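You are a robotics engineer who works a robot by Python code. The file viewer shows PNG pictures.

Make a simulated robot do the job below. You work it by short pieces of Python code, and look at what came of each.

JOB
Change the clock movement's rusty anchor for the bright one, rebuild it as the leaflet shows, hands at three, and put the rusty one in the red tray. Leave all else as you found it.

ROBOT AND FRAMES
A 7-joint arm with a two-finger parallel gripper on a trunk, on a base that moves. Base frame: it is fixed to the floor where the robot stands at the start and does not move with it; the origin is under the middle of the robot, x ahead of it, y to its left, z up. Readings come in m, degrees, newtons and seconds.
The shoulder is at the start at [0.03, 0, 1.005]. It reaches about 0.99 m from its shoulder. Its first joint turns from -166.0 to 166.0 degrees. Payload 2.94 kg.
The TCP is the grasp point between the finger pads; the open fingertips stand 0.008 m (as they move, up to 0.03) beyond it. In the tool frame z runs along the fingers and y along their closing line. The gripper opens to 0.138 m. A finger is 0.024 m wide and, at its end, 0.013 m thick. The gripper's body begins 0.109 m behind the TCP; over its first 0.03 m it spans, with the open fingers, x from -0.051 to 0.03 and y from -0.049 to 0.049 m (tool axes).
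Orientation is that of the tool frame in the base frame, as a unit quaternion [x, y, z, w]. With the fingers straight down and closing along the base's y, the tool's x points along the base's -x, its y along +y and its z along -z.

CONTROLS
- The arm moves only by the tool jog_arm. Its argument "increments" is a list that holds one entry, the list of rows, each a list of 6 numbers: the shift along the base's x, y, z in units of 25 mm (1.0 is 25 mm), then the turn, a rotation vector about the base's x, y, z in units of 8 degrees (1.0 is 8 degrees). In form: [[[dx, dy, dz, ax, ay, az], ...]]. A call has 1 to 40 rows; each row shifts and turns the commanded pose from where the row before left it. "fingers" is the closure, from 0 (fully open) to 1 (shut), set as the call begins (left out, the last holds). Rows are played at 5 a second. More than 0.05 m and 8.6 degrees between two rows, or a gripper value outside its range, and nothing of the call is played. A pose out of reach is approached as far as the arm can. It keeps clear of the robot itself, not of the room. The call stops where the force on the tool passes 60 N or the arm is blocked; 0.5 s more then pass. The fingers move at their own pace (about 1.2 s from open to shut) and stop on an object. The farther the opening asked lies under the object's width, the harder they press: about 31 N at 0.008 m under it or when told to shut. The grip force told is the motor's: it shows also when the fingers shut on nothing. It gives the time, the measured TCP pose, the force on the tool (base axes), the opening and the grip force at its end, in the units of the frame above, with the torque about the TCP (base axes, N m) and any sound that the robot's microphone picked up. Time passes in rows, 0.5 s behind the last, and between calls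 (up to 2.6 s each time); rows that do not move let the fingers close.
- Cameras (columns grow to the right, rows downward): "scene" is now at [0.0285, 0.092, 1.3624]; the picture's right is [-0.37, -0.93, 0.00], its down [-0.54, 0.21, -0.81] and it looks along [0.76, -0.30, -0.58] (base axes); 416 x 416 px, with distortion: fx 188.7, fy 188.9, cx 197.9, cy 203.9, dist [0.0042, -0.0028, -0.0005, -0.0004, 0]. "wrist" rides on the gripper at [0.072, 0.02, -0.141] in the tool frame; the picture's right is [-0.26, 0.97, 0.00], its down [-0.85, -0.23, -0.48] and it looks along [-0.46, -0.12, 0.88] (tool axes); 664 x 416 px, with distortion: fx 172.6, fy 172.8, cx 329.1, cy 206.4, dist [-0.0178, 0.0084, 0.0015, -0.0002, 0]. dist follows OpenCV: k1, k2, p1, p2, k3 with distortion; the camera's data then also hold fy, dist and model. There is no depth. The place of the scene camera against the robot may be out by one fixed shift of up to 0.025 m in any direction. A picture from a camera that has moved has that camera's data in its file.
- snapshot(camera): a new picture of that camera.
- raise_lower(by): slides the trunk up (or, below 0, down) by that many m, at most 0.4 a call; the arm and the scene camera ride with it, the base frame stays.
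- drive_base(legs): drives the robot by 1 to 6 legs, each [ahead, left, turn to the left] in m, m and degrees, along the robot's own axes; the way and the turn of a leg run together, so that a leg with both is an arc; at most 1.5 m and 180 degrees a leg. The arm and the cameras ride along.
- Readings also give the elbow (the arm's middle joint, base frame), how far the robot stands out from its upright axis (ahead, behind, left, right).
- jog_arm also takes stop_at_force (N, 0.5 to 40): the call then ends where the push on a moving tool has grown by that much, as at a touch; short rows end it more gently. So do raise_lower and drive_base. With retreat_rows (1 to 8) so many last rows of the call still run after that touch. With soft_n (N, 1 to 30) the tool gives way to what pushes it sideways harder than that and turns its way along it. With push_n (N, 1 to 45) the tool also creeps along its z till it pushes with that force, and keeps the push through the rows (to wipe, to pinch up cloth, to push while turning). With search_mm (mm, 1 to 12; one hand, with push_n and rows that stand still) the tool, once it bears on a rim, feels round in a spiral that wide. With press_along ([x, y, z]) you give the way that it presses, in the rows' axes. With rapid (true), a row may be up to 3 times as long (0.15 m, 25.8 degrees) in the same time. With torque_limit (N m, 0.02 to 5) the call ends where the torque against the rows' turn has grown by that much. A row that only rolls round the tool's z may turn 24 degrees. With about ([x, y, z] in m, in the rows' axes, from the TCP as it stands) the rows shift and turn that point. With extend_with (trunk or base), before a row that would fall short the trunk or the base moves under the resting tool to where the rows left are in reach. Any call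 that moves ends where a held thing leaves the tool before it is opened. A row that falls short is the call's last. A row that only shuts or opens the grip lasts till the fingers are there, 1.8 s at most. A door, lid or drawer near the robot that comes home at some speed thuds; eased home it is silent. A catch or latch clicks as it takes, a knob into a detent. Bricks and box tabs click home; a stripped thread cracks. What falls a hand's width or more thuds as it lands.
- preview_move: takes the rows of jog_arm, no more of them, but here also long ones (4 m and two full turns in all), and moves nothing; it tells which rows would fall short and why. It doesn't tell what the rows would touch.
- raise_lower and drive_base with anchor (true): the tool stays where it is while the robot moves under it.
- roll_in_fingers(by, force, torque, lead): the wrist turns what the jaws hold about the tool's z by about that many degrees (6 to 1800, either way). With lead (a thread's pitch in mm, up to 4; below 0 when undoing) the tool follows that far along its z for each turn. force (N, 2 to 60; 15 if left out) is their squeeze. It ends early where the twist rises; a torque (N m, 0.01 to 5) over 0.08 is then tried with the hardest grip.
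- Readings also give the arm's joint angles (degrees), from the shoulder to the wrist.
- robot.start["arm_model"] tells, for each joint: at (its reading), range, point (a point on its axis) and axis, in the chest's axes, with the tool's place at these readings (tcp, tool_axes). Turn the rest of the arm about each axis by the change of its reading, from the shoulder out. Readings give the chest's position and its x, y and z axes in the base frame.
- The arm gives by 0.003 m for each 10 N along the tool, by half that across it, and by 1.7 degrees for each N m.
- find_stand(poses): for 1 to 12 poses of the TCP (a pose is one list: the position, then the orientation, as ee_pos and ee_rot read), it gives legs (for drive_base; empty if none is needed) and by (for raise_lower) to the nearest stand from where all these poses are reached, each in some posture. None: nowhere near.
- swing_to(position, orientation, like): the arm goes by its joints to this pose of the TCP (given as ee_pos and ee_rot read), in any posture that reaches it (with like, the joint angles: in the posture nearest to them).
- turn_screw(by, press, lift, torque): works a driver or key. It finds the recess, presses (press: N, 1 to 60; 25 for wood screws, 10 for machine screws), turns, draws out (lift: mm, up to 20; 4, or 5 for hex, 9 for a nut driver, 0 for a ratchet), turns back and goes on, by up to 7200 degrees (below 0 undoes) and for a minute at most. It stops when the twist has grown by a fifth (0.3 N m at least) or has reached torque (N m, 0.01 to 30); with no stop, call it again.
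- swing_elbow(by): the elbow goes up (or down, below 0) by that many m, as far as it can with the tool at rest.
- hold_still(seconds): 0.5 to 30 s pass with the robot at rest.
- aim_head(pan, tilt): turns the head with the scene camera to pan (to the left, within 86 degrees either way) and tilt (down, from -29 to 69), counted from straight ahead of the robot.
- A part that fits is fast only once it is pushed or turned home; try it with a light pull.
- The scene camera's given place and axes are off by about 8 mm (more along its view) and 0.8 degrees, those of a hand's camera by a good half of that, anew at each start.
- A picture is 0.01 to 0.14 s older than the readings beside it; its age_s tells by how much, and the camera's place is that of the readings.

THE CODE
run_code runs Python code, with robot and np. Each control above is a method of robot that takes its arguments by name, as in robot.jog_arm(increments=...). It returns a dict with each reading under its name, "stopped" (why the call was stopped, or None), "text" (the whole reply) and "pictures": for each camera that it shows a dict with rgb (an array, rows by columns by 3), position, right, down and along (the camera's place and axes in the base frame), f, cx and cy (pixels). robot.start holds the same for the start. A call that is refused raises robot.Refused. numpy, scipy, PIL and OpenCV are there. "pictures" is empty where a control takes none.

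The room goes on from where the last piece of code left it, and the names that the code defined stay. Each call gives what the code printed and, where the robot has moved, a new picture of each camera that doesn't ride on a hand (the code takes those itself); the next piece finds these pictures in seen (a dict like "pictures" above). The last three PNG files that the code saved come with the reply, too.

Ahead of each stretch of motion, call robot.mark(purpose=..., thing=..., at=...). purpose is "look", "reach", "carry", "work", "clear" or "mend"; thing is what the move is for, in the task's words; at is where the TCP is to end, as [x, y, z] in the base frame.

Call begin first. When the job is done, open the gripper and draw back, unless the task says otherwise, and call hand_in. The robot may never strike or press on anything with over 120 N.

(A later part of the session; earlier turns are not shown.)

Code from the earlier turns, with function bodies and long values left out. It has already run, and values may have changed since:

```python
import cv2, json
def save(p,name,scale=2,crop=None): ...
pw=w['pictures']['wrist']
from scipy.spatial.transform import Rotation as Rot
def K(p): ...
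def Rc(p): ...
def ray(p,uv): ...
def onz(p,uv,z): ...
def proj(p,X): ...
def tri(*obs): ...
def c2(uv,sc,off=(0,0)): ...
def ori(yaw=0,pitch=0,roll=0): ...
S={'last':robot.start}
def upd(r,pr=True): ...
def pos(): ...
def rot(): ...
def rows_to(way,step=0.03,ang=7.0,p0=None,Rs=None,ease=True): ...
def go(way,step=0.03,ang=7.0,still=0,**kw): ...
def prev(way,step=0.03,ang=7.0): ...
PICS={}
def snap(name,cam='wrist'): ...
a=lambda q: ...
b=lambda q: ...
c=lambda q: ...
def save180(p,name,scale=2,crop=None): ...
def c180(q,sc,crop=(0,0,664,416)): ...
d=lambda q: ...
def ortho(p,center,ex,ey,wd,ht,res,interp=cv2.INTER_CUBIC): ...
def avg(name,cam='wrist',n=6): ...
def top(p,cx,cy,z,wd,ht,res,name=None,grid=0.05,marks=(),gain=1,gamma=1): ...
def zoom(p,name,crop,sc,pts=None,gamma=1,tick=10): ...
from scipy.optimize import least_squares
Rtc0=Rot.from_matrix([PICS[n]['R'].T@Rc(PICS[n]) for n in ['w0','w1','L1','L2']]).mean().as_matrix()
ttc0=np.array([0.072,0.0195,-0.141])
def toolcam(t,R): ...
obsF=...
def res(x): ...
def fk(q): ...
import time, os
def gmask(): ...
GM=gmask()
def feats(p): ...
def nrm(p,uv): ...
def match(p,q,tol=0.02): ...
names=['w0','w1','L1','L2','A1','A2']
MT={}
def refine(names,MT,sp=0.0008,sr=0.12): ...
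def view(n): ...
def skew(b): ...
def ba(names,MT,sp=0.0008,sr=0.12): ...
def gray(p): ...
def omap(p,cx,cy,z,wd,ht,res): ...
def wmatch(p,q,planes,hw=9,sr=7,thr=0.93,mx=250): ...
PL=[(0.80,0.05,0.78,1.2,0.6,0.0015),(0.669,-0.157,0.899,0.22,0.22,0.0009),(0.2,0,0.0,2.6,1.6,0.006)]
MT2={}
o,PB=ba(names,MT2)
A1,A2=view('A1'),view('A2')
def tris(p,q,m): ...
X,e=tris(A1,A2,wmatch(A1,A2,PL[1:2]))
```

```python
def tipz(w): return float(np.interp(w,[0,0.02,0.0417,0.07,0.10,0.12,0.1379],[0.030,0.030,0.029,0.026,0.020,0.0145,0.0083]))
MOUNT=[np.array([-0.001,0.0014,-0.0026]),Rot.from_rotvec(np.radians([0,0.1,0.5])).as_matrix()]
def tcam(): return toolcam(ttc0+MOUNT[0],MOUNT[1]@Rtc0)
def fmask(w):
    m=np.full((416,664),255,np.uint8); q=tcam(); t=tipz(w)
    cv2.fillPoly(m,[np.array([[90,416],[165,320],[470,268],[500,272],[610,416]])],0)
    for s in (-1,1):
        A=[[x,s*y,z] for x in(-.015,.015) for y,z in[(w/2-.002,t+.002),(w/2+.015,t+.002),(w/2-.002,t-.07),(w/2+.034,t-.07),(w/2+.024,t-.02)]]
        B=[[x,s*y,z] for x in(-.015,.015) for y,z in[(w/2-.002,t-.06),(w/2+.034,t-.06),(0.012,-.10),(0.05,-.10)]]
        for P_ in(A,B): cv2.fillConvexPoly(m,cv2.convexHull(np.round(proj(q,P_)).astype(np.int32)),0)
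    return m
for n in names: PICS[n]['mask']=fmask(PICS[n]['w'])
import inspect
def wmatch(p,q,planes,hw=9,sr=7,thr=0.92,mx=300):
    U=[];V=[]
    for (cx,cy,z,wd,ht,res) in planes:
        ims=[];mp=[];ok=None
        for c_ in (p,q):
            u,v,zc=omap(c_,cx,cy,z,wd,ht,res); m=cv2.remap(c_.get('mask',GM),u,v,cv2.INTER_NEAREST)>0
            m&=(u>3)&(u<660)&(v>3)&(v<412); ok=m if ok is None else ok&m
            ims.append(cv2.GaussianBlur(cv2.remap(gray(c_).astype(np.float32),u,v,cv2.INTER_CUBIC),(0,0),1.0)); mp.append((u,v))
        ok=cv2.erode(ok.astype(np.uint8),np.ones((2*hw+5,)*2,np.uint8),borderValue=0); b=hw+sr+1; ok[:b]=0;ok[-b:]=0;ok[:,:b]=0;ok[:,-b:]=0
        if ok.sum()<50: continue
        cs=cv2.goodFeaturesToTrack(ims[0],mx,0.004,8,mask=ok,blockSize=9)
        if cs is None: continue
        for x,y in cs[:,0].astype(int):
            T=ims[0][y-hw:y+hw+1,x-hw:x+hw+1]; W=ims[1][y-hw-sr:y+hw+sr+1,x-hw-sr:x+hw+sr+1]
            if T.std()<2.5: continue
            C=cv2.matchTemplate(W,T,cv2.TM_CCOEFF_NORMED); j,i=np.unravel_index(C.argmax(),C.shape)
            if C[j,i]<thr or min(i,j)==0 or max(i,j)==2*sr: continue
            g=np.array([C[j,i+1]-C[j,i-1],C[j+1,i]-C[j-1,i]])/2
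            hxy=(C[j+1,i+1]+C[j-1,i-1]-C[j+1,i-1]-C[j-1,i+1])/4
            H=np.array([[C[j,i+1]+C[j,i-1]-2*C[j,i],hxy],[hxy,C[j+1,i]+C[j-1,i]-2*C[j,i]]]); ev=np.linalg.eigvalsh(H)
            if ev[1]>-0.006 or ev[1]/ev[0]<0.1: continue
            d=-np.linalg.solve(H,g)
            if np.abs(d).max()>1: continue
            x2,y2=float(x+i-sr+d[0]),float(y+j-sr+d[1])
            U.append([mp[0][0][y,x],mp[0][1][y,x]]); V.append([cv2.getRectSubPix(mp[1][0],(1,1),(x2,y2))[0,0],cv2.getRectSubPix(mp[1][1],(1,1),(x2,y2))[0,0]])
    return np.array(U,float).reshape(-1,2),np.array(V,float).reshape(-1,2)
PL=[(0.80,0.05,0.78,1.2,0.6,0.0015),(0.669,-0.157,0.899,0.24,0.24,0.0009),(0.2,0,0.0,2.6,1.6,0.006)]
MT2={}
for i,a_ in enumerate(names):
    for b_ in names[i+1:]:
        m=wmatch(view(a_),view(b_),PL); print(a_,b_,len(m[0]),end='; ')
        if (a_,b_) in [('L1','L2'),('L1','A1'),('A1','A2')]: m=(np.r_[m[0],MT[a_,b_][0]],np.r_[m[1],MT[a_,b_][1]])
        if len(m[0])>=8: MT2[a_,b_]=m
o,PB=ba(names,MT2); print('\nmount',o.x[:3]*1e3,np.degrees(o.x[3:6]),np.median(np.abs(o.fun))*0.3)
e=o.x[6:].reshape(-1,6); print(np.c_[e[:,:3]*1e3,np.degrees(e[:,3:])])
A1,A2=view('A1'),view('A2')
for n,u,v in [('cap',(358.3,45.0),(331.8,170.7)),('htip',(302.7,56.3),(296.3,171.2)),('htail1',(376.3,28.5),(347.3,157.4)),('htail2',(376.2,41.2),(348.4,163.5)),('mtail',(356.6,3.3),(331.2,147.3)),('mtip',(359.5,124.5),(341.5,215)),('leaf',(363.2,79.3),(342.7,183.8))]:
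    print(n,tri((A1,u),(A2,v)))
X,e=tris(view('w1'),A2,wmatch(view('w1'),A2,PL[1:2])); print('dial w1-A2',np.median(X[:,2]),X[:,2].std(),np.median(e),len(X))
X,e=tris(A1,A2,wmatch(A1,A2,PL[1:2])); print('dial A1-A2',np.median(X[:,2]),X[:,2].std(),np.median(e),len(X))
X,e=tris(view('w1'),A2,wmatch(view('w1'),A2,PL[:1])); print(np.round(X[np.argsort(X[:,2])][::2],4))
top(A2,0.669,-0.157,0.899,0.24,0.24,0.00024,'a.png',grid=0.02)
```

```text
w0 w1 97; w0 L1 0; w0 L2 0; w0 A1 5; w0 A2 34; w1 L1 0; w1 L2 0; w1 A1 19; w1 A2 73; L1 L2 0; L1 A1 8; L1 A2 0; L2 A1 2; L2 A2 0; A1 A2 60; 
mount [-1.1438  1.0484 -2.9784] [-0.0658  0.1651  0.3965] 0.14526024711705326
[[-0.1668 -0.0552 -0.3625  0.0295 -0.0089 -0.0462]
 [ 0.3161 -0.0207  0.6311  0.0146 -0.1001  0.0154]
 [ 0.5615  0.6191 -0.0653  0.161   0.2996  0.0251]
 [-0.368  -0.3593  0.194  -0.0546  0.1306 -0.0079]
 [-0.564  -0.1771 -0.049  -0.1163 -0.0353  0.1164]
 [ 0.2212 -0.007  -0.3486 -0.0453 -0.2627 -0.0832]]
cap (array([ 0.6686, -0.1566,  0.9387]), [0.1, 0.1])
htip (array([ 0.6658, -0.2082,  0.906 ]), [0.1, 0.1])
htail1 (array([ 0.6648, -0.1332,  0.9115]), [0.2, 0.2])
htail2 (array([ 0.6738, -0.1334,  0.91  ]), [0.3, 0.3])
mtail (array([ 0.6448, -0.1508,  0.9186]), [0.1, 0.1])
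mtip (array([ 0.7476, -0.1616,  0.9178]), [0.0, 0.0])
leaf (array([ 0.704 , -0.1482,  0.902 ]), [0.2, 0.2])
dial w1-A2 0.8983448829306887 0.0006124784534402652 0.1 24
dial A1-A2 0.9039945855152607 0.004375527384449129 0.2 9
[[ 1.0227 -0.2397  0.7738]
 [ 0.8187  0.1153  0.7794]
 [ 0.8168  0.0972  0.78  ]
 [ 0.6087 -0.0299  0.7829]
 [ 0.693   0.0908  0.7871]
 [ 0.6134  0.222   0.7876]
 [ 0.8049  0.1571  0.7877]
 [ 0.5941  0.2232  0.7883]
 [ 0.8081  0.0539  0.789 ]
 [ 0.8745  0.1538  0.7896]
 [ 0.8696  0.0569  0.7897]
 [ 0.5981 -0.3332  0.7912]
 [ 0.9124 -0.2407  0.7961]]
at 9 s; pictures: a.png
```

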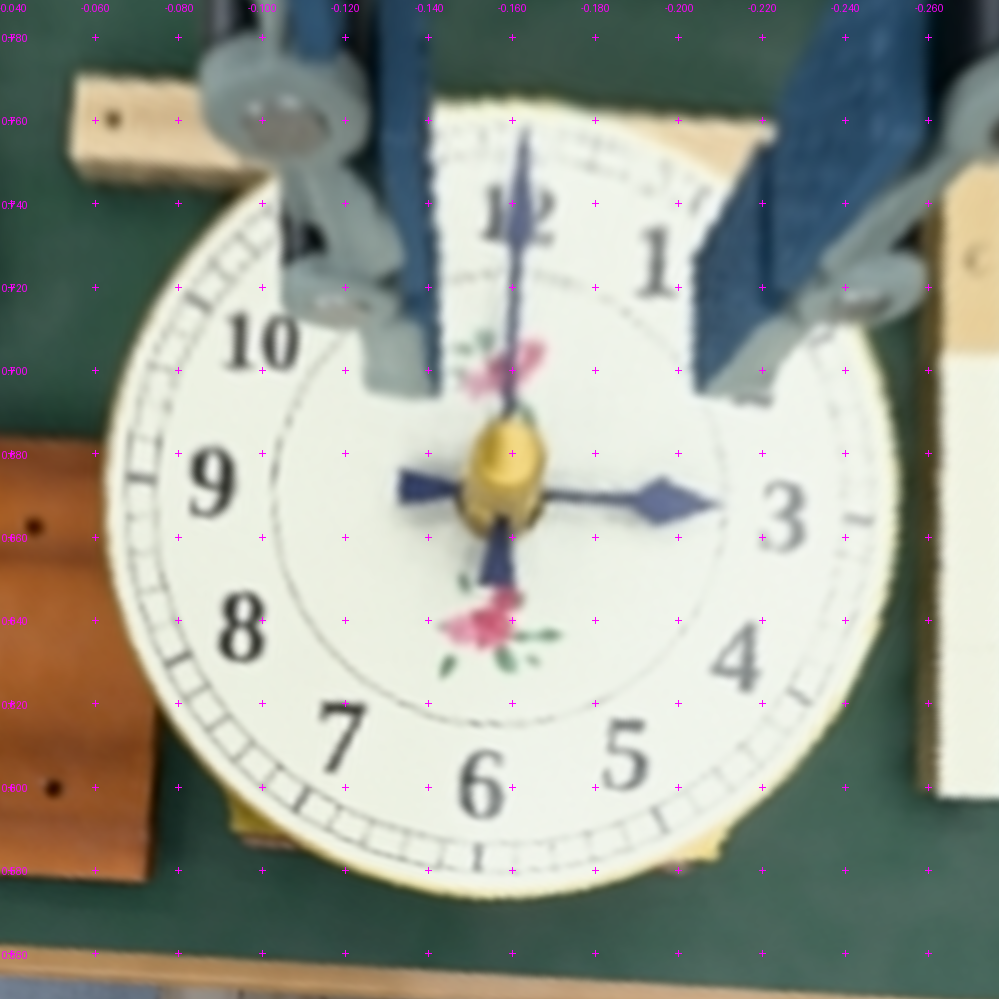

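```python
src=r'''
import scipy.sparse as sps
FR={}   # name -> dict(t,R) refined camera pose
LM=[]   # landmarks
MNT=np.zeros(6); MNT[:3]=[-0.001,0.0012,-0.0028]; MNT[3:]=np.radians([0,0.1,0.45])
DEAD=[] # boxes whose content has moved: (x0,x1,y0,y1,zmin,zmax)
def mount(m=None):
    m=MNT if m is None else m
    return ttc0+m[:3], Rot.from_rotvec(m[3:]).as_matrix()@Rtc0
def tcam(): return toolcam(*mount())
def reading(n):
    p=PICS[n]; Ra=Rc(p)@Rtc0.T; R=Rot.from_matrix([Ra,p['R']]).mean().as_matrix()
    return 0.6*(p['position']-Ra@ttc0)+0.4*p['tcp'],R
def view(n):
    p=dict(PICS[n]); f=FR[n]; p['position']=f['t']; p['right'],p['down'],p['along']=f['R'].T; return p
def tool(n):
    tm,Rm=mount(); R=FR[n]['R']@Rm.T; return FR[n]['t']-R@tm,R
def addframe(n):
    p=PICS[n]; p['mask']=fmask(p['w']); p['g']=gray(p).astype(np.float32); p['emask']=cv2.erode(p['mask'],np.ones((9,9),np.uint8),borderValue=0)
    t,R=reading(n); tm,Rm=mount(); FR[n]=dict(t=t+R@tm,R=R@Rm,t0=t,R0=R)
def pj(n,X):
    f=FR[n]; cc=(X-f['t'])@f['R']; z=np.maximum(cc[...,2],1e-3); x=cc[...,0]/z; y=cc[...,1]/z; r2=np.minimum(x*x+y*y,9)
    k1,k2,p1,p2,k3=pw['dist']; g=1+k1*r2+k2*r2*r2
    return pw['f']*(x*g+2*p1*x*y+p2*(r2+2*x*x))+pw['cx'], pw['fy']*(y*g+p1*(r2+2*y*y)+2*p2*x*y)+pw['cy'],z
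def vis(n,X):
    u,v,z=pj(n,X); ok=(z>0.02)&(u>5)&(u<658)&(v>5)&(v<410)
    return ok&(PICS[n]['emask'][np.clip(v,0,415).astype(int),np.clip(u,0,663).astype(int)]>0)
def patch(n,X,res,h):
    g=np.arange(-h,h+1)*res; P=X+np.stack(np.broadcast_arrays(g[None,:],g[:,None],0.),-1); u,v,_=pj(n,P)
    return cv2.remap(PICS[n]['g'],u.astype(np.float32),v.astype(np.float32),cv2.INTER_CUBIC)
def track(l,n,sr,hw=8,thr=0.9):
    r=l['ref']; o,d=FR[r]['t'],FR[r]['R']@l['obs'][r]; X=o+d*(l['X'][2]-o[2])/d[2]
    da,db=X-o,X-FR[n]['t']
    if da@db/np.linalg.norm(da)/np.linalg.norm(db)<0.75: return None
    za,zb=pj(r,X)[2],pj(n,X)[2]
    if max(za/zb,zb/za)>2.0: return None
    res=max(za,zb)/172.6*0.7
    T=cv2.GaussianBlur(patch(r,X,res,hw+2),(0,0),0.8)[2:-2,2:-2]; W=cv2.GaussianBlur(patch(n,X,res,hw+sr+2),(0,0),0.8)[2:-2,2:-2]
    C=cv2.matchTemplate(W,T,cv2.TM_CCOEFF_NORMED); j,i=np.unravel_index(C.argmax(),C.shape)
    if C[j,i]<thr or min(i,j)==0 or max(i,j)==2*sr: return None
    g=np.array([C[j,i+1]-C[j,i-1],C[j+1,i]-C[j-1,i]])/2; hxy=(C[j+1,i+1]+C[j-1,i-1]-C[j+1,i-1]-C[j-1,i+1])/4
    H=np.array([[C[j,i+1]+C[j,i-1]-2*C[j,i],hxy],[hxy,C[j+1,i]+C[j-1,i]-2*C[j,i]]]); ev=np.linalg.eigvalsh(H)
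    if ev[1]>-0.005 or ev[1]/ev[0]<0.07: return None
    dd=-np.linalg.solve(H,g)
    if np.abs(dd).max()>1: return None
    Y=X+np.array([i-sr+dd[0],j-sr+dd[1],0])*res; c=(Y-FR[n]['t'])@FR[n]['R']; return c/c[2]
def dead(X):
    return any(b[0]<X[0]<b[1] and b[2]<X[1]<b[3] and b[4]<X[2]<b[5] for b in DEAD)
def observe(n,sr=5,only=None,mx=700):
    L=[l for l in (LM if only is None else only) if l['ref']!=n and not l.get('off')]
    if not L: return 0
    ok=vis(n,np.array([l['X'] for l in L])); L=[l for l,k in zip(L,ok) if k]; c=0
    if len(L)>mx:
        L.sort(key=lambda l:np.linalg.norm(FR[l['ref']]['t']-FR[n]['t'])+0.1*np.linalg.norm(FR[l['ref']]['R']-FR[n]['R'])-0.004*min(len(l['obs']),10)); L=L[:mx]
    for l in L:
        o=track(l,n,sr)
        if o is not None: l['obs'][n]=o; c+=1
        else: l['obs'].pop(n,None)
    return c
def seed(n,extra=(),mx=260,skip=()):
    p=PICS[n]; cs=cv2.goodFeaturesToTrack(cv2.GaussianBlur(p['g'],(0,0),0.8),mx,0.004,8,mask=p['emask'],blockSize=5)[:,0]
    new=[]; o=FR[n]['t']
    for nn in nrm(p,cs):
        d=FR[n]['R']@nn
        if d[2]>-0.3*np.linalg.norm(d): continue
        at=lambda z:o+d*(z-o[2])/d[2]; X=None
        for b in extra:
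            Y=at(b[4])
            if b[0]<Y[0]<b[1] and b[2]<Y[1]<b[3]: X=Y; break
        if X is None:
            if any(b[0]<at(z)[0]<b[1] and b[2]<at(z)[1]<b[3] for b in skip for z in np.linspace(0.77,b[4],5)): continue
            X=at(0.78)
            if X[0]>1.1: continue
            if X[0]<0.522+0.05*X[1] or X[1]<-0.56:
                X=at(0.0)
                if np.hypot(X[0]-0.177,X[1]+0.04)<0.36 or (X[0]>0.5 and X[1]>-0.6): continue
        new.append(dict(ref=n,X=X,z0=X[2],obs={n:nn}))
    LM.extend(new); return new
def solve(free=None,it=4,mnt=False,sig=0.2):
    global MNT
    free=list(FR) if free is None else free; ix={n:i for i,n in enumerate(free)}; N=6*len(free)+6
    L=[l for l in LM if len(l['obs'])>1 and any(n in ix for n in l['obs'])]
    allf=list(FR); ai={n:i for i,n in enumerate(allf)}
    li=np.array([k for k,l in enumerate(L) for n in l['obs']],int); fi=np.array([ai[n] for l in L for n in l['obs']],int); ob=np.array([o[:2] for l in L for o in l['obs'].values()]).reshape(-1,2)
    col=np.array([ix.get(n,-1) for n in allf])[fi]; X=np.array([l['X'] for l in L]).reshape(-1,3); z0=np.array([l['z0'] for l in L]); sz=np.where(z0<0.1,0.02,0.015); s=172.6/sig
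    def prior(n,e,m):
        f=FR[n]; tm,Rm=mount(m); R=Rot.from_rotvec(e[3:]).as_matrix()@f['R']@Rm.T
        return np.r_[(f['t']+e[:3]-R@tm-f['t0'])/0.0007,Rot.from_matrix(R@f['R0'].T).as_rotvec(degrees=True)/0.11]
    def fing(m):
        Xf=[[sx*0.0116,sy*w/2,0.0083 if w>0.1 else 0.029] for w,sy,sx,uv in obsF]
        return np.r_[((proj(toolcam(*mount(m)),Xf)-np.array([f[3] for f in obsF]))/0.6).ravel(),m[:3]/0.004,m[3:]/np.radians(0.4)]
    nj=lambda f,x:np.array([(f(x+1e-6*d)-f(x))/1e-6 for d in np.eye(6)]).T
    for k in range(it):
        T=np.array([FR[n]['t'] for n in allf])[fi]; R=np.array([FR[n]['R'] for n in allf])[fi]
        D=X[li]-T; c=np.einsum('nij,ni->nj',R,D); r=(c[:,:2]/c[:,2:]-ob)*s
        e2=(r*r).sum(1); w=1/np.sqrt(1+e2/(3 if k>1 else 30))
        Jc=np.zeros((len(r),2,3)); Jc[:,0,0]=Jc[:,1,1]=1/c[:,2]; Jc[:,:,2]=-c[:,:2]/c[:,2:]**2
        JX=np.einsum('nak,nik->nai',Jc,R)*(s*w)[:,None,None]; Jp=np.concatenate([-JX,np.cross(JX,D[:,None,:])],2); r=r*w[:,None]
        V=np.zeros((len(L),3,3)); np.add.at(V,li,np.einsum('nai,naj->nij',JX,JX)); V[:,2,2]+=1/sz**2
        gx=np.zeros((len(L),3)); np.add.at(gx,li,np.einsum('nai,na->ni',JX,r)); gx[:,2]+=(X[:,2]-z0)/sz**2
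        Vi=np.linalg.inv(V+1e-3*np.eye(3)); H=np.zeros((N,N)); g=np.zeros(N); m=col>=0
        U=np.zeros((len(free),6,6)); np.add.at(U,col[m],np.einsum('nai,naj->nij',Jp[m],Jp[m])); gp=np.zeros((len(free),6)); np.add.at(gp,col[m],np.einsum('nai,na->ni',Jp[m],r[m]))
        Wb=np.einsum('nai,naj->nij',Jp[m],JX[m]); rr=(6*col[m][:,None,None]+np.arange(6)[None,:,None])+0*Wb.astype(int); cc=(3*li[m][:,None,None]+np.arange(3)[None,None,:])+0*rr
        W=sps.csr_matrix((Wb.ravel(),(rr.ravel(),cc.ravel())),shape=(N,3*len(L))); VI=sps.bsr_matrix((Vi,np.arange(len(L)),np.arange(len(L)+1)),shape=(3*len(L),)*2).tocsr()
        for n,i in ix.items():
            sl=slice(6*i,6*i+6); r0=prior(n,np.zeros(6),MNT); J=nj(lambda e:prior(n,e,MNT),np.zeros(6)); H[sl,sl]+=U[i]+J.T@J; g[sl]+=gp[i]+J.T@r0
            if mnt:
                M=nj(lambda m_:prior(n,np.zeros(6),m_),MNT); H[-6:,-6:]+=M.T@M; H[sl,-6:]+=J.T@M; H[-6:,sl]+=M.T@J; g[-6:]+=M.T@r0
        if mnt: M=nj(fing,MNT); H[-6:,-6:]+=M.T@M; g[-6:]+=M.T@fing(MNT)
        else: H[-6:,-6:]+=np.eye(6)
        WV=W@VI; Hs=H-(WV@W.T).toarray(); dx=-np.linalg.solve(Hs,g-WV@gx.ravel()); dX=-(VI@(gx.ravel()+W.T@dx)).reshape(-1,3)
        X=X+np.clip(dX,-0.05,0.05); MNT=MNT+dx[-6:]
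        for n,i in ix.items(): FR[n]['t']=FR[n]['t']+dx[6*i:6*i+3]; FR[n]['R']=Rot.from_rotvec(dx[6*i+3:6*i+6]).as_matrix()@FR[n]['R']
    for l,x in zip(L,X): l['X']=x
    e=np.sqrt(e2)*sig
    for k in np.where(e>1.2)[0]:
        l=L[li[k]]; n=allf[fi[k]]
        if n!=l['ref']: l['obs'].pop(n,None)
    return float(np.median(e)),len(e),np.sqrt(np.diag(np.linalg.inv(Hs)))
def ypr(R):
    z=R[:,2]; y=R[:,1]; return np.array([np.degrees(np.arctan2(-y[0],y[1])),np.degrees(np.arcsin(z[0])),np.degrees(np.arcsin(z[1]))])
'''
open('slam.py','w').write(src); exec(src)
print(np.mean([PICS[n]['R'].T@(PICS[n]['position']-PICS[n]['tcp']) for n in names],0))
t=time.time()
CL=[(0.575,0.765,-0.252,-0.062,0.8985)]
for n in ['w0','w1','A1','A2']: addframe(n)
for n in ['w0','w1','A1','A2']: print(n,len(seed(n,extra=CL)))
for sr in (8,4):
    print([observe(n,sr) for n in FR]); print(solve(it=6,mnt=True)[:2])
print(MNT[:3]*1e3,np.degrees(MNT[3:]),time.time()-t)
for n in FR: print(n,tool(n)[0],(tool(n)[0]-FR[n]['t0'])*1e3,ypr(tool(n)[1]))
A1,A2=view('A1'),view('A2')
for n,u,v in [('cap',(358.3,45.0),(331.8,170.7)),('htip',(302.7,56.3),(296.3,171.2)),('htail1',(376.3,28.5),(347.3,157.4)),('htail2',(376.2,41.2),(348.4,163.5)),('mtail',(356.6,3.3),(331.2,147.3)),('mtip',(359.5,124.5),(341.5,215)),('leaf',(363.2,79.3),(342.7,183.8))]:
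    print(n,tri((A1,u),(A2,v)))
X=np.array([l['X'] for l in LM if len(l['obs'])>1]); d_=X[(np.hypot(X[:,0]-0.669,X[:,1]+0.157)<0.09)&(X[:,2]>0.85)]; print('dial',np.percentile(d_[:,2],[10,25,50,75,90])); print('floor',np.percentile(X[X[:,2]<0.3,2],[10,25,50,75,90]))
```

```text
[ 0.0721  0.0185 -0.1412]
w0 185
w1 189
A1 147
A2 211
[173, 225, 95, 164]
(0.04631007780946882, 1116)
[174, 214, 88, 154]
(0.04444468227026628, 1077)
[-2.7675  2.3041 -2.0911] [0.471  0.6411 0.1883] 1.0461392402648926
w0 [0.4233 0.0849 1.0736] [-0.8758  0.5999  0.7968] [-0.0845 -0.1047 -0.0565]
w1 [0.6008 0.0438 1.0717] [ 0.3131  0.9544 -0.3187] [-0.1477 -0.1127 -0.0447]
A1 [ 0.7588 -0.2167  1.0281] [ 0.0655 -0.6126 -2.4261] [-0.0481 19.9445 -0.0626]
A2 [ 0.678  -0.1631  1.0046] [ 0.4971 -0.9418  0.0482] [ 0.2905  0.3544 -0.2145]
cap (array([ 0.6691, -0.157 ,  0.9341]), [0.3, 0.3])
htip (array([ 0.6658, -0.2092,  0.903 ]), [0.1, 0.1])
htail1 (array([ 0.665 , -0.1335,  0.9055]), [0.1, 0.1])
htail2 (array([ 0.6741, -0.1337,  0.904 ]), [0.2, 0.2])
mtail (array([ 0.6448, -0.1513,  0.9134]), [0.1, 0.1])
mtip (array([ 0.7484, -0.1619,  0.9129]), [0.3, 0.3])
leaf (array([ 0.7045, -0.1487,  0.8965]), [0.0, 0.0])
dial [0.896  0.8965 0.8973 0.8982 0.9013]
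floor [-0.0069 -0.0026  0.0001  0.0026  0.0045]
at 9 s; pictures: none, as the robot has not moved
```

```python
LOG=[]; CNT=[0]
def upd(r,pr=True):
    S['last']=r; S.pop('est',None)
    if pr:
        extra=[l for l in r['text'].split('\n') if not l.startswith(('time','ee_','contact_force','torque:','grip_width','finger_force','elbow','trunk travel','robot x','stands out','chest','head pan','joints allow'))]
        print('t',r['time'],'pos',r['ee_pos'],'F',r['contact_force'],'T',r.get('torque'),'w',r['grip_width'],'gf',r['finger_force'],'stop',r['stopped'],extra)
    return r
def rpos(): return np.array(S['last']['ee_pos'],float)
def rrot(): return Rot.from_quat(S['last']['ee_rot']).as_matrix()
def pos(): return S['est'][0].copy() if 'est' in S else rpos()
def rot(): return S['est'][1].copy() if 'est' in S else rrot()
def avg(name,cam='wrist',n=4):
    ims=[robot.snapshot(camera=cam)['pictures'][cam] for i in range(n)]
    p=dict(ims[-1]); A=np.array([q['rgb'] for q in ims],float)
    p['rgb']=np.clip(A.mean(0)+.5,0,255).astype(np.uint8)
    p['tcp']=rpos(); p['R']=rrot(); p['w']=S['last']['grip_width']; PICS[name]=p; return p
EXTRA=[]; SKIP=[(0.56,0.78,-0.26,-0.06,0.93)]
def look(name=None,key=False,n=4,hide=None):
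    if name is None: CNT[0]+=1; name='f%d'%CNT[0]
    avg(name,n=n); addframe(name)
    if hide is not None:
        for P_ in hide: cv2.fillConvexPoly(PICS[name]['emask'],cv2.convexHull(np.round(proj(view(name),P_)).astype(np.int32)),0)
    observe(name,6); solve([name],it=4); c=observe(name,3); e,_,sd=solve([name],it=4)
    if key: seed(name,extra=EXTRA,skip=SKIP)
    S['est']=tool(name); t,R=S['est']
    print(name,'TCP',t,'ypr',np.round(ypr(R),2),'vs reading',np.round((t-FR[name]['t0'])*1e3,1),'n',c,'sd',np.round(sd[:3]*1e3,2))
    return view(name)
def cl(w): return float(np.clip(1-w/0.138,0,1))
S['est']=tool('A2')
AX=np.array([0.669,-0.157])
robot.mark(purpose='reach',thing='cap on the hands',at=[0.669,-0.157,0.956])
r=go([([0.669,-0.157,0.972],ori(0,0))],step=0.015,fingers=cl(0.034))
EXTRA=CL
p=look('A3',key=True)
zoom(p,'a.png',(290,140,370,220),14,tick=5)
```

```text
t 10.3 pos [0.6668, -0.1558, 0.9741] F [0.0, 0.2, 0.2] T [0.03, -0.01, -0.01] w 0.0339 gf 0.2 stop None ['joint angles: [1.7, 17.3, -15.3, 94.4, 4.8, 69.1, -17.9]']
A3 TCP [ 0.6673 -0.1581  0.9723] ypr [-0.21 -0.24  0.01] vs reading [ 0.5 -1.7 -1.2] n 268 sd [0.06 0.06 0.05]
at 10 s; pictures: scene, a.png
```

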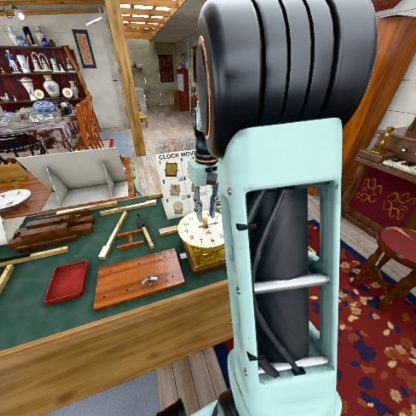

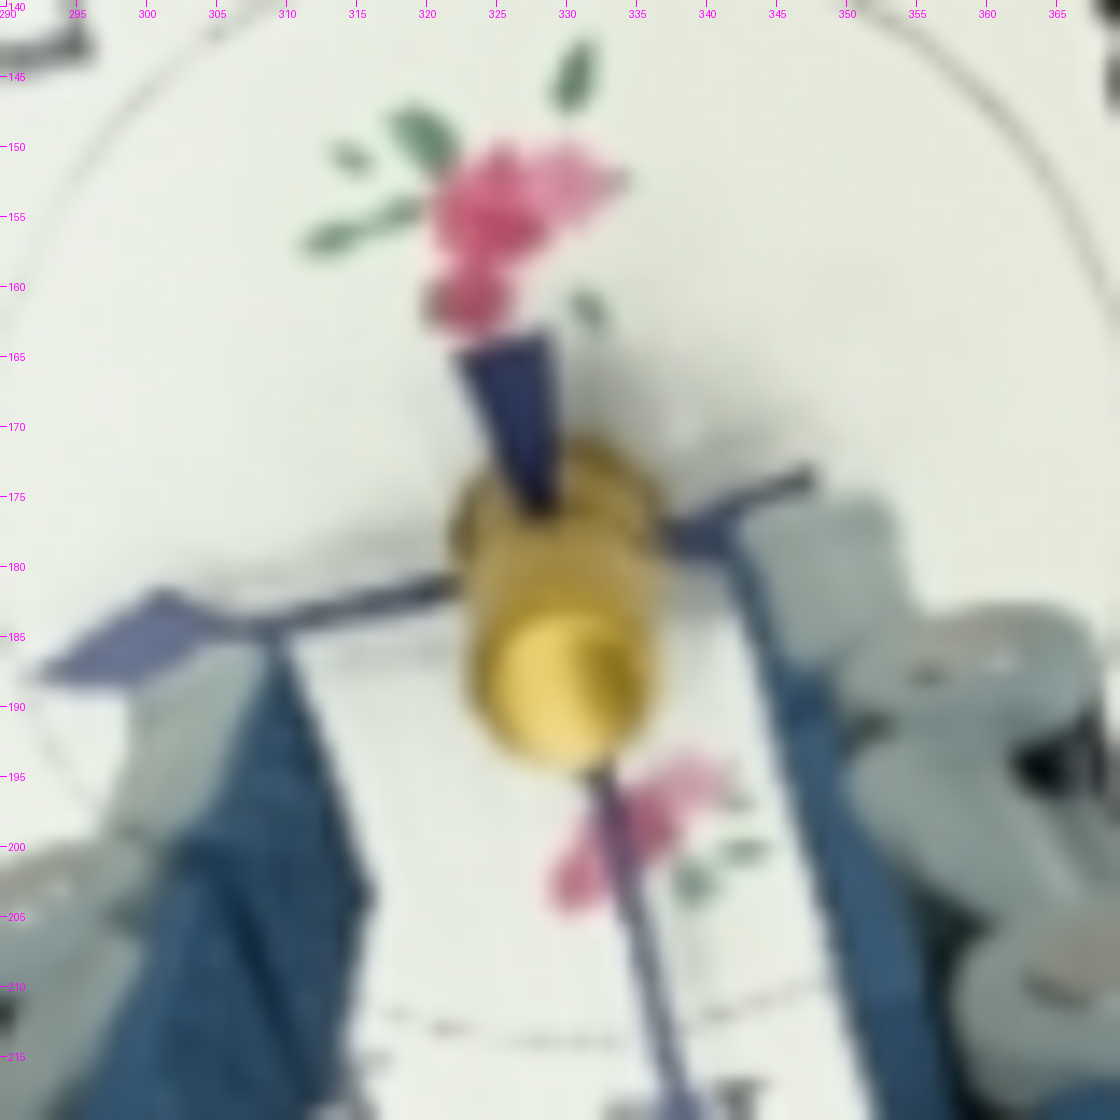

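```python
for n in ['w0','w1','A1','A2']: observe(n,4)
print(solve(it=5,mnt=True)[:2],MNT[:3]*1e3,np.degrees(MNT[3:])); S['est']=tool('A3')
A1,A2,A3=view('A1'),view('A2'),view('A3')
X,e=tri((A1,(358.3,45.0)),(A2,(331.8,170.7)),(A3,(329.8,189.0))); print(X,e,S['est'][0])
AX=X[:2].copy()
r=go([([AX[0],AX[1],0.956],ori(0,0))],step=0.008,still=2)
p=look('A4')
zoom(p,'a.png',(290,150,370,230),14,tick=5,pts=proj(p,[X]))
```

```text
(0.051882802917252155, 1896) [-3.1461  2.312  -1.8474] [0.4939 0.7344 0.1637]
[ 0.6692 -0.1567  0.9331] [0.2, 0.3, 0.1] [ 0.6672 -0.1578  0.9724]
t 11.3 pos [0.671, -0.1554, 0.9552] F [0.6, -0.3, 0.0] T [0.01, -0.01, -0.02] w 0.0339 gf 0.2 stop None ['mean force: [-0.05, -0.1, -0.32]', 'joint angles: [1.8, 18.5, -15.0, 95.7, 5.2, 66.6, -18.1]']
A4 TCP [ 0.6696 -0.1576  0.9541] ypr [-0.19 -0.2   0.02] vs reading [-0.9 -1.4 -1.4] n 402 sd [0.04 0.04 0.04]
at 11 s; pictures: scene, a.png
```

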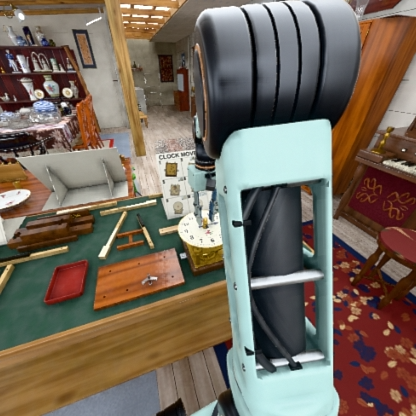

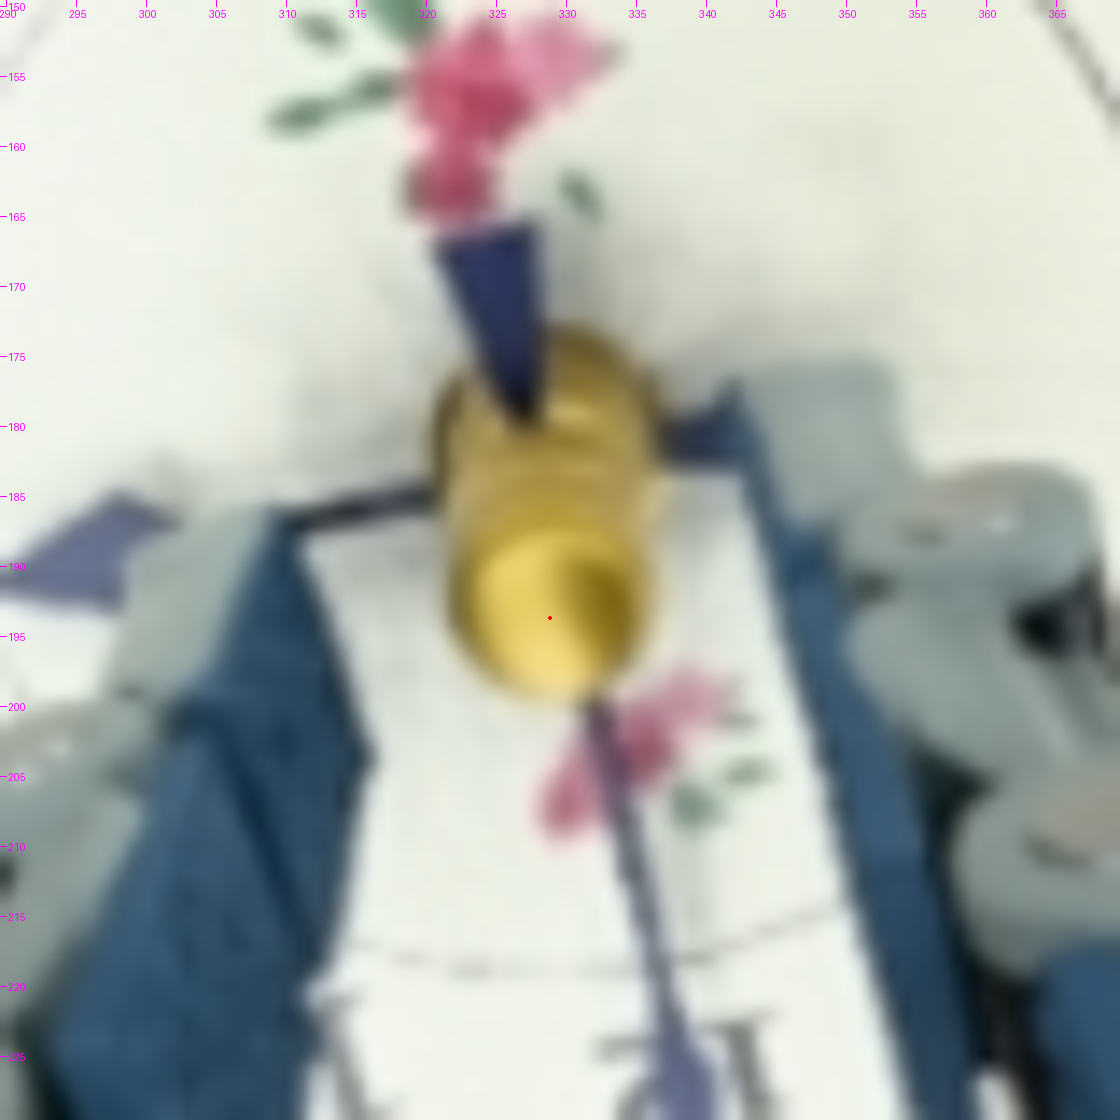

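```python
r=go([([AX[0],AX[1],0.9553],ori(0,0))],still=4,fingers=cl(0.004))
p=look('A5')
zoom(p,'a.png',(290,150,370,230),14,tick=5,pts=proj(p,[X]))
```

```text
t 13.0 pos [0.6703, -0.1552, 0.9573] F [3.3, 0.1, -0.2] T [0.0, -0.06, 0.0] w 0.0159 gf 31.3 stop None ['mean force: [0.41, 0.15, 0.23]', 'joint angles: [1.7, 18.2, -15.0, 96.0, 5.0, 66.6, -18.4]']
A5 TCP [ 0.6687 -0.1569  0.9554] ypr [ 0.32 -0.16 -0.01] vs reading [-0.9 -1.8 -1.7] n 390 sd [0.04 0.03 0.04]
at 13 s; pictures: scene, a.png
```

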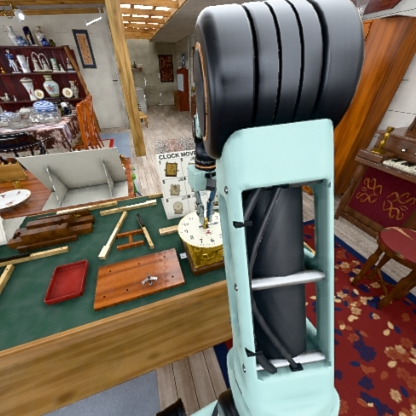

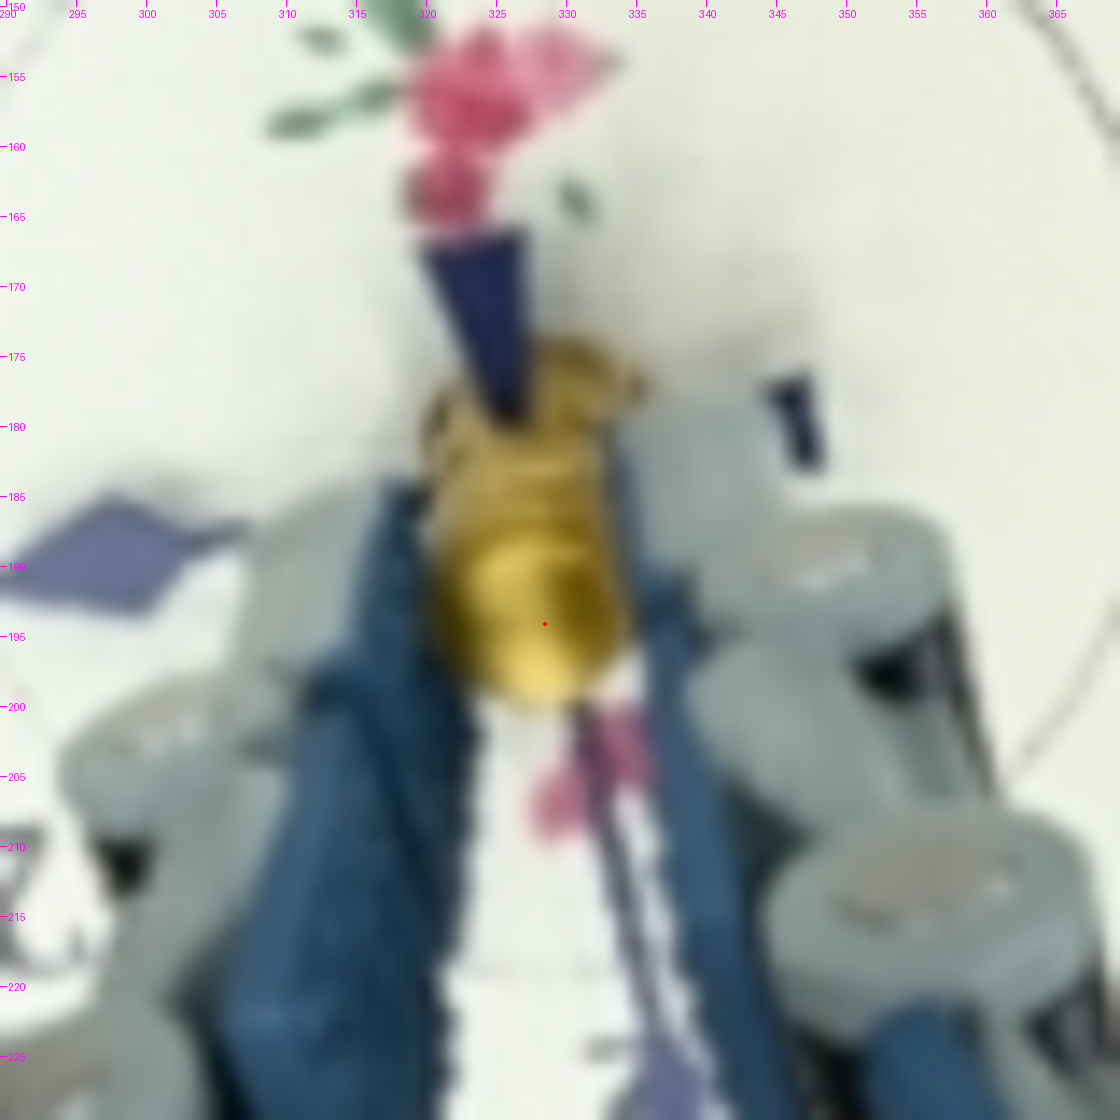

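```python
GR={'cap':S['est']}
robot.mark(purpose='work',thing='cap on the hands',at=[AX[0],AX[1],0.98])
r=upd(robot.jog_arm(increments=[[[0,0,0.08,0,0,0]]*4+[[0,0,0.16,0,0,0]]*4],stop_at_force=8))
p=look()
zoom(p,'a.png',(290,150,370,230),14,tick=5,pts=proj(p,[X]))
```

```text
t 15.1 pos [0.6692, -0.1554, 0.9797] F [0.3, 1.1, 0.7] T [-0.01, 0.0, -0.02] w 0.0159 gf 30.9 stop None ['joint angles: [1.8, 17.1, -15.0, 93.5, 4.7, 70.1, -18.2]', 'heard: pop']
f1 TCP [ 0.668  -0.1572  0.9789] ypr [ 0.31 -0.13 -0.  ] vs reading [-0.6 -1.2 -1.1] n 450 sd [0.04 0.03 0.04]
at 15 s; pictures: scene, a.png
```

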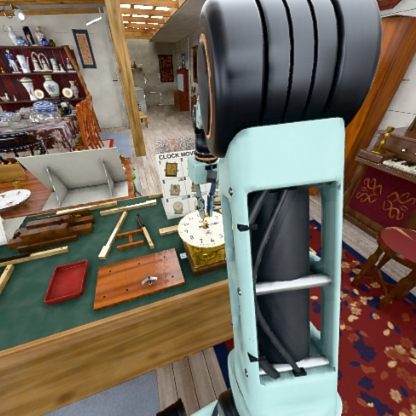

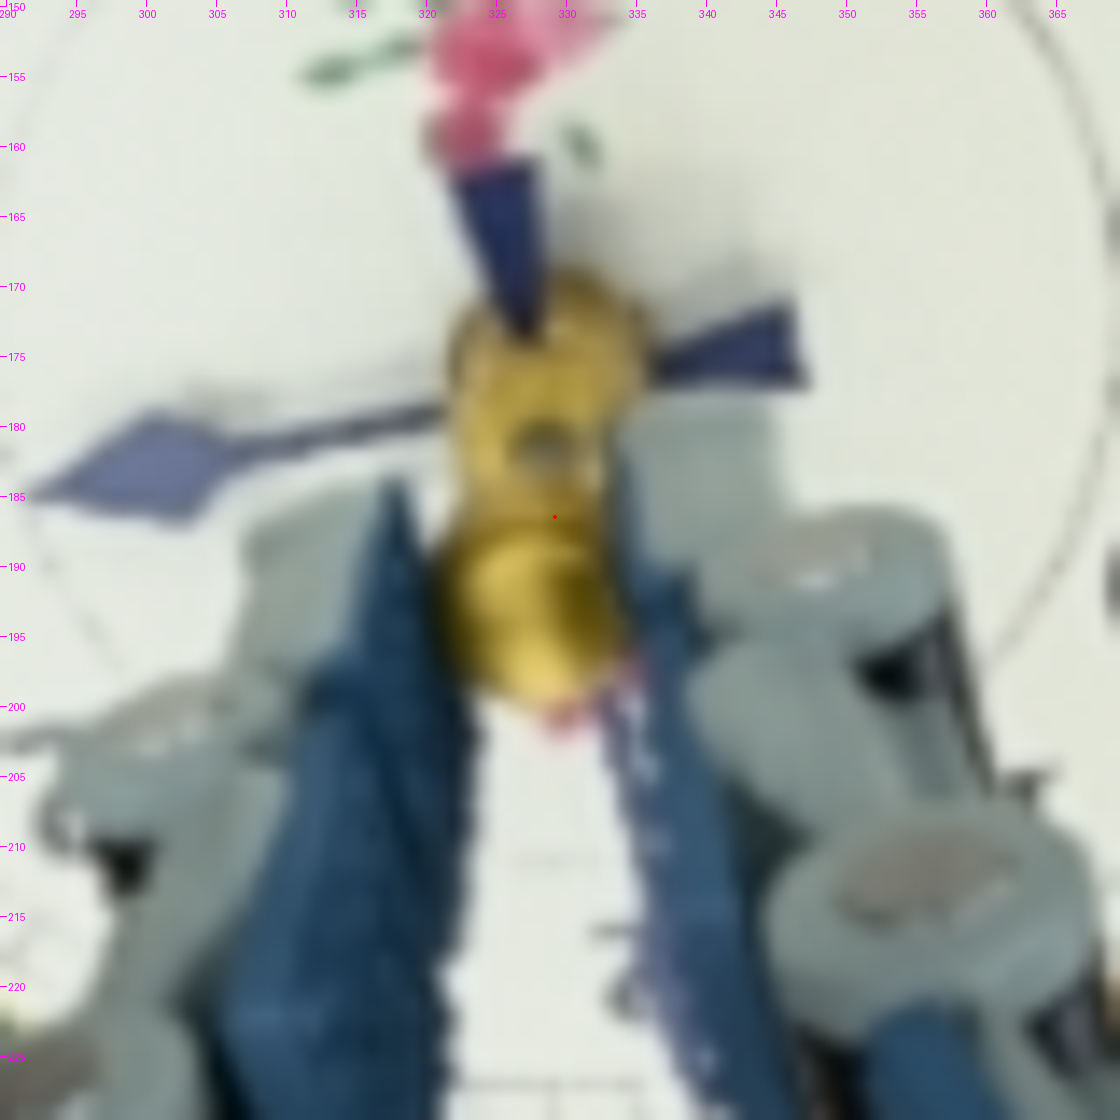

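```python
def flow_rows(pts,R=None,vmax=0.04,rad=0.04,ang=7.5,v0=0.012,v1=0.008,span=(0.0,1.0),amax=0.012):
    P=[pos()]+[np.array(q,float) for q in pts]; D=[P[0]]
    for i in range(1,len(P)-1):
        a_,b_=P[i-1]-P[i],P[i+1]-P[i]; la,lb=np.linalg.norm(a_),np.linalg.norm(b_)
        s_=P[i]+a_/la*min(rad,la*(0.5 if i>1 else 0.6)); e_=P[i]+b_/lb*min(rad,lb*(0.5 if i<len(P)-2 else 0.6))
        D+=[(1-t)**2*s_+2*t*(1-t)*P[i]+t*t*e_ for t in np.linspace(0,1,12)]
    D=np.array(D+[P[-1]]); s=np.r_[0,np.cumsum(np.linalg.norm(np.diff(D,axis=0),axis=1))]; L=s[-1]
    rv=np.zeros(3) if R is None else Rot.from_matrix(R@rot().T).as_rotvec(degrees=True); A=np.linalg.norm(rv)
    for n in range(1,41):
        k=np.arange(n); v=np.minimum(np.minimum(v0+amax*k,v1+amax*k[::-1]),vmax)
        if v.sum()<L: continue
        u=np.r_[0,np.cumsum(v)]/v.sum(); tt=np.arange(n+1)/n
        f=np.clip((tt-span[0])/(span[1]-span[0]),0,1)
        if np.diff(f).max()*A<=ang: break
    Q=np.array([np.interp(u*L,s,D[:,j]) for j in range(3)]).T
    return [[float(x) for x in np.r_[d/0.025,rv*df/8]] for d,df in zip(np.diff(Q,axis=0),np.diff(f))]
def flow(pts,R=None,still=1,kw=None,**k2):
    jk={k:k2.pop(k) for k in list(k2) if k in('fingers','stop_at_force','soft_n','push_n')}
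    return upd(robot.jog_arm(increments=[flow_rows(pts,R,**k2)+[[0.]*6]*still],**jk))
def held(r=0.012,z0=0.0,z1=0.05):
    t,R=reading(list(FR)[-1]); 
    return [t+R@np.array([r*np.cos(a),r*np.sin(a),z]) for a in np.linspace(0,6.28,12) for z in(z0,z1)]
robot.mark(purpose='carry',thing='cap on the hands',at=[0.712,0.08,0.82])
r=flow([[0.70,0.0,0.985],[0.712,0.08,0.94],[0.712,0.08,0.845]],ori(0,0),rad=0.06)
p=look('B1',key=True)
save180(p,'a.png',2); top(p,0.655,0.09,0.787,0.36,0.22,0.0003,'b.png',grid=0.02)
```

```text
t 17.9 pos [0.7131, 0.0825, 0.8448] F [0.4, 0.4, 0.8] T [0.02, 0.0, 0.04] w 0.0159 gf 30.5 stop None ['joint angles: [-19.8, 31.3, -8.4, 95.1, 5.7, 53.5, 9.4]']
B1 TCP [0.7101 0.0806 0.8405] ypr [-0.25  0.3   0.32] vs reading [-2.5 -0.7 -4.9] n 45 sd [0.18 0.23 0.12]
at 18 s; pictures: scene, a.png, b.png
```

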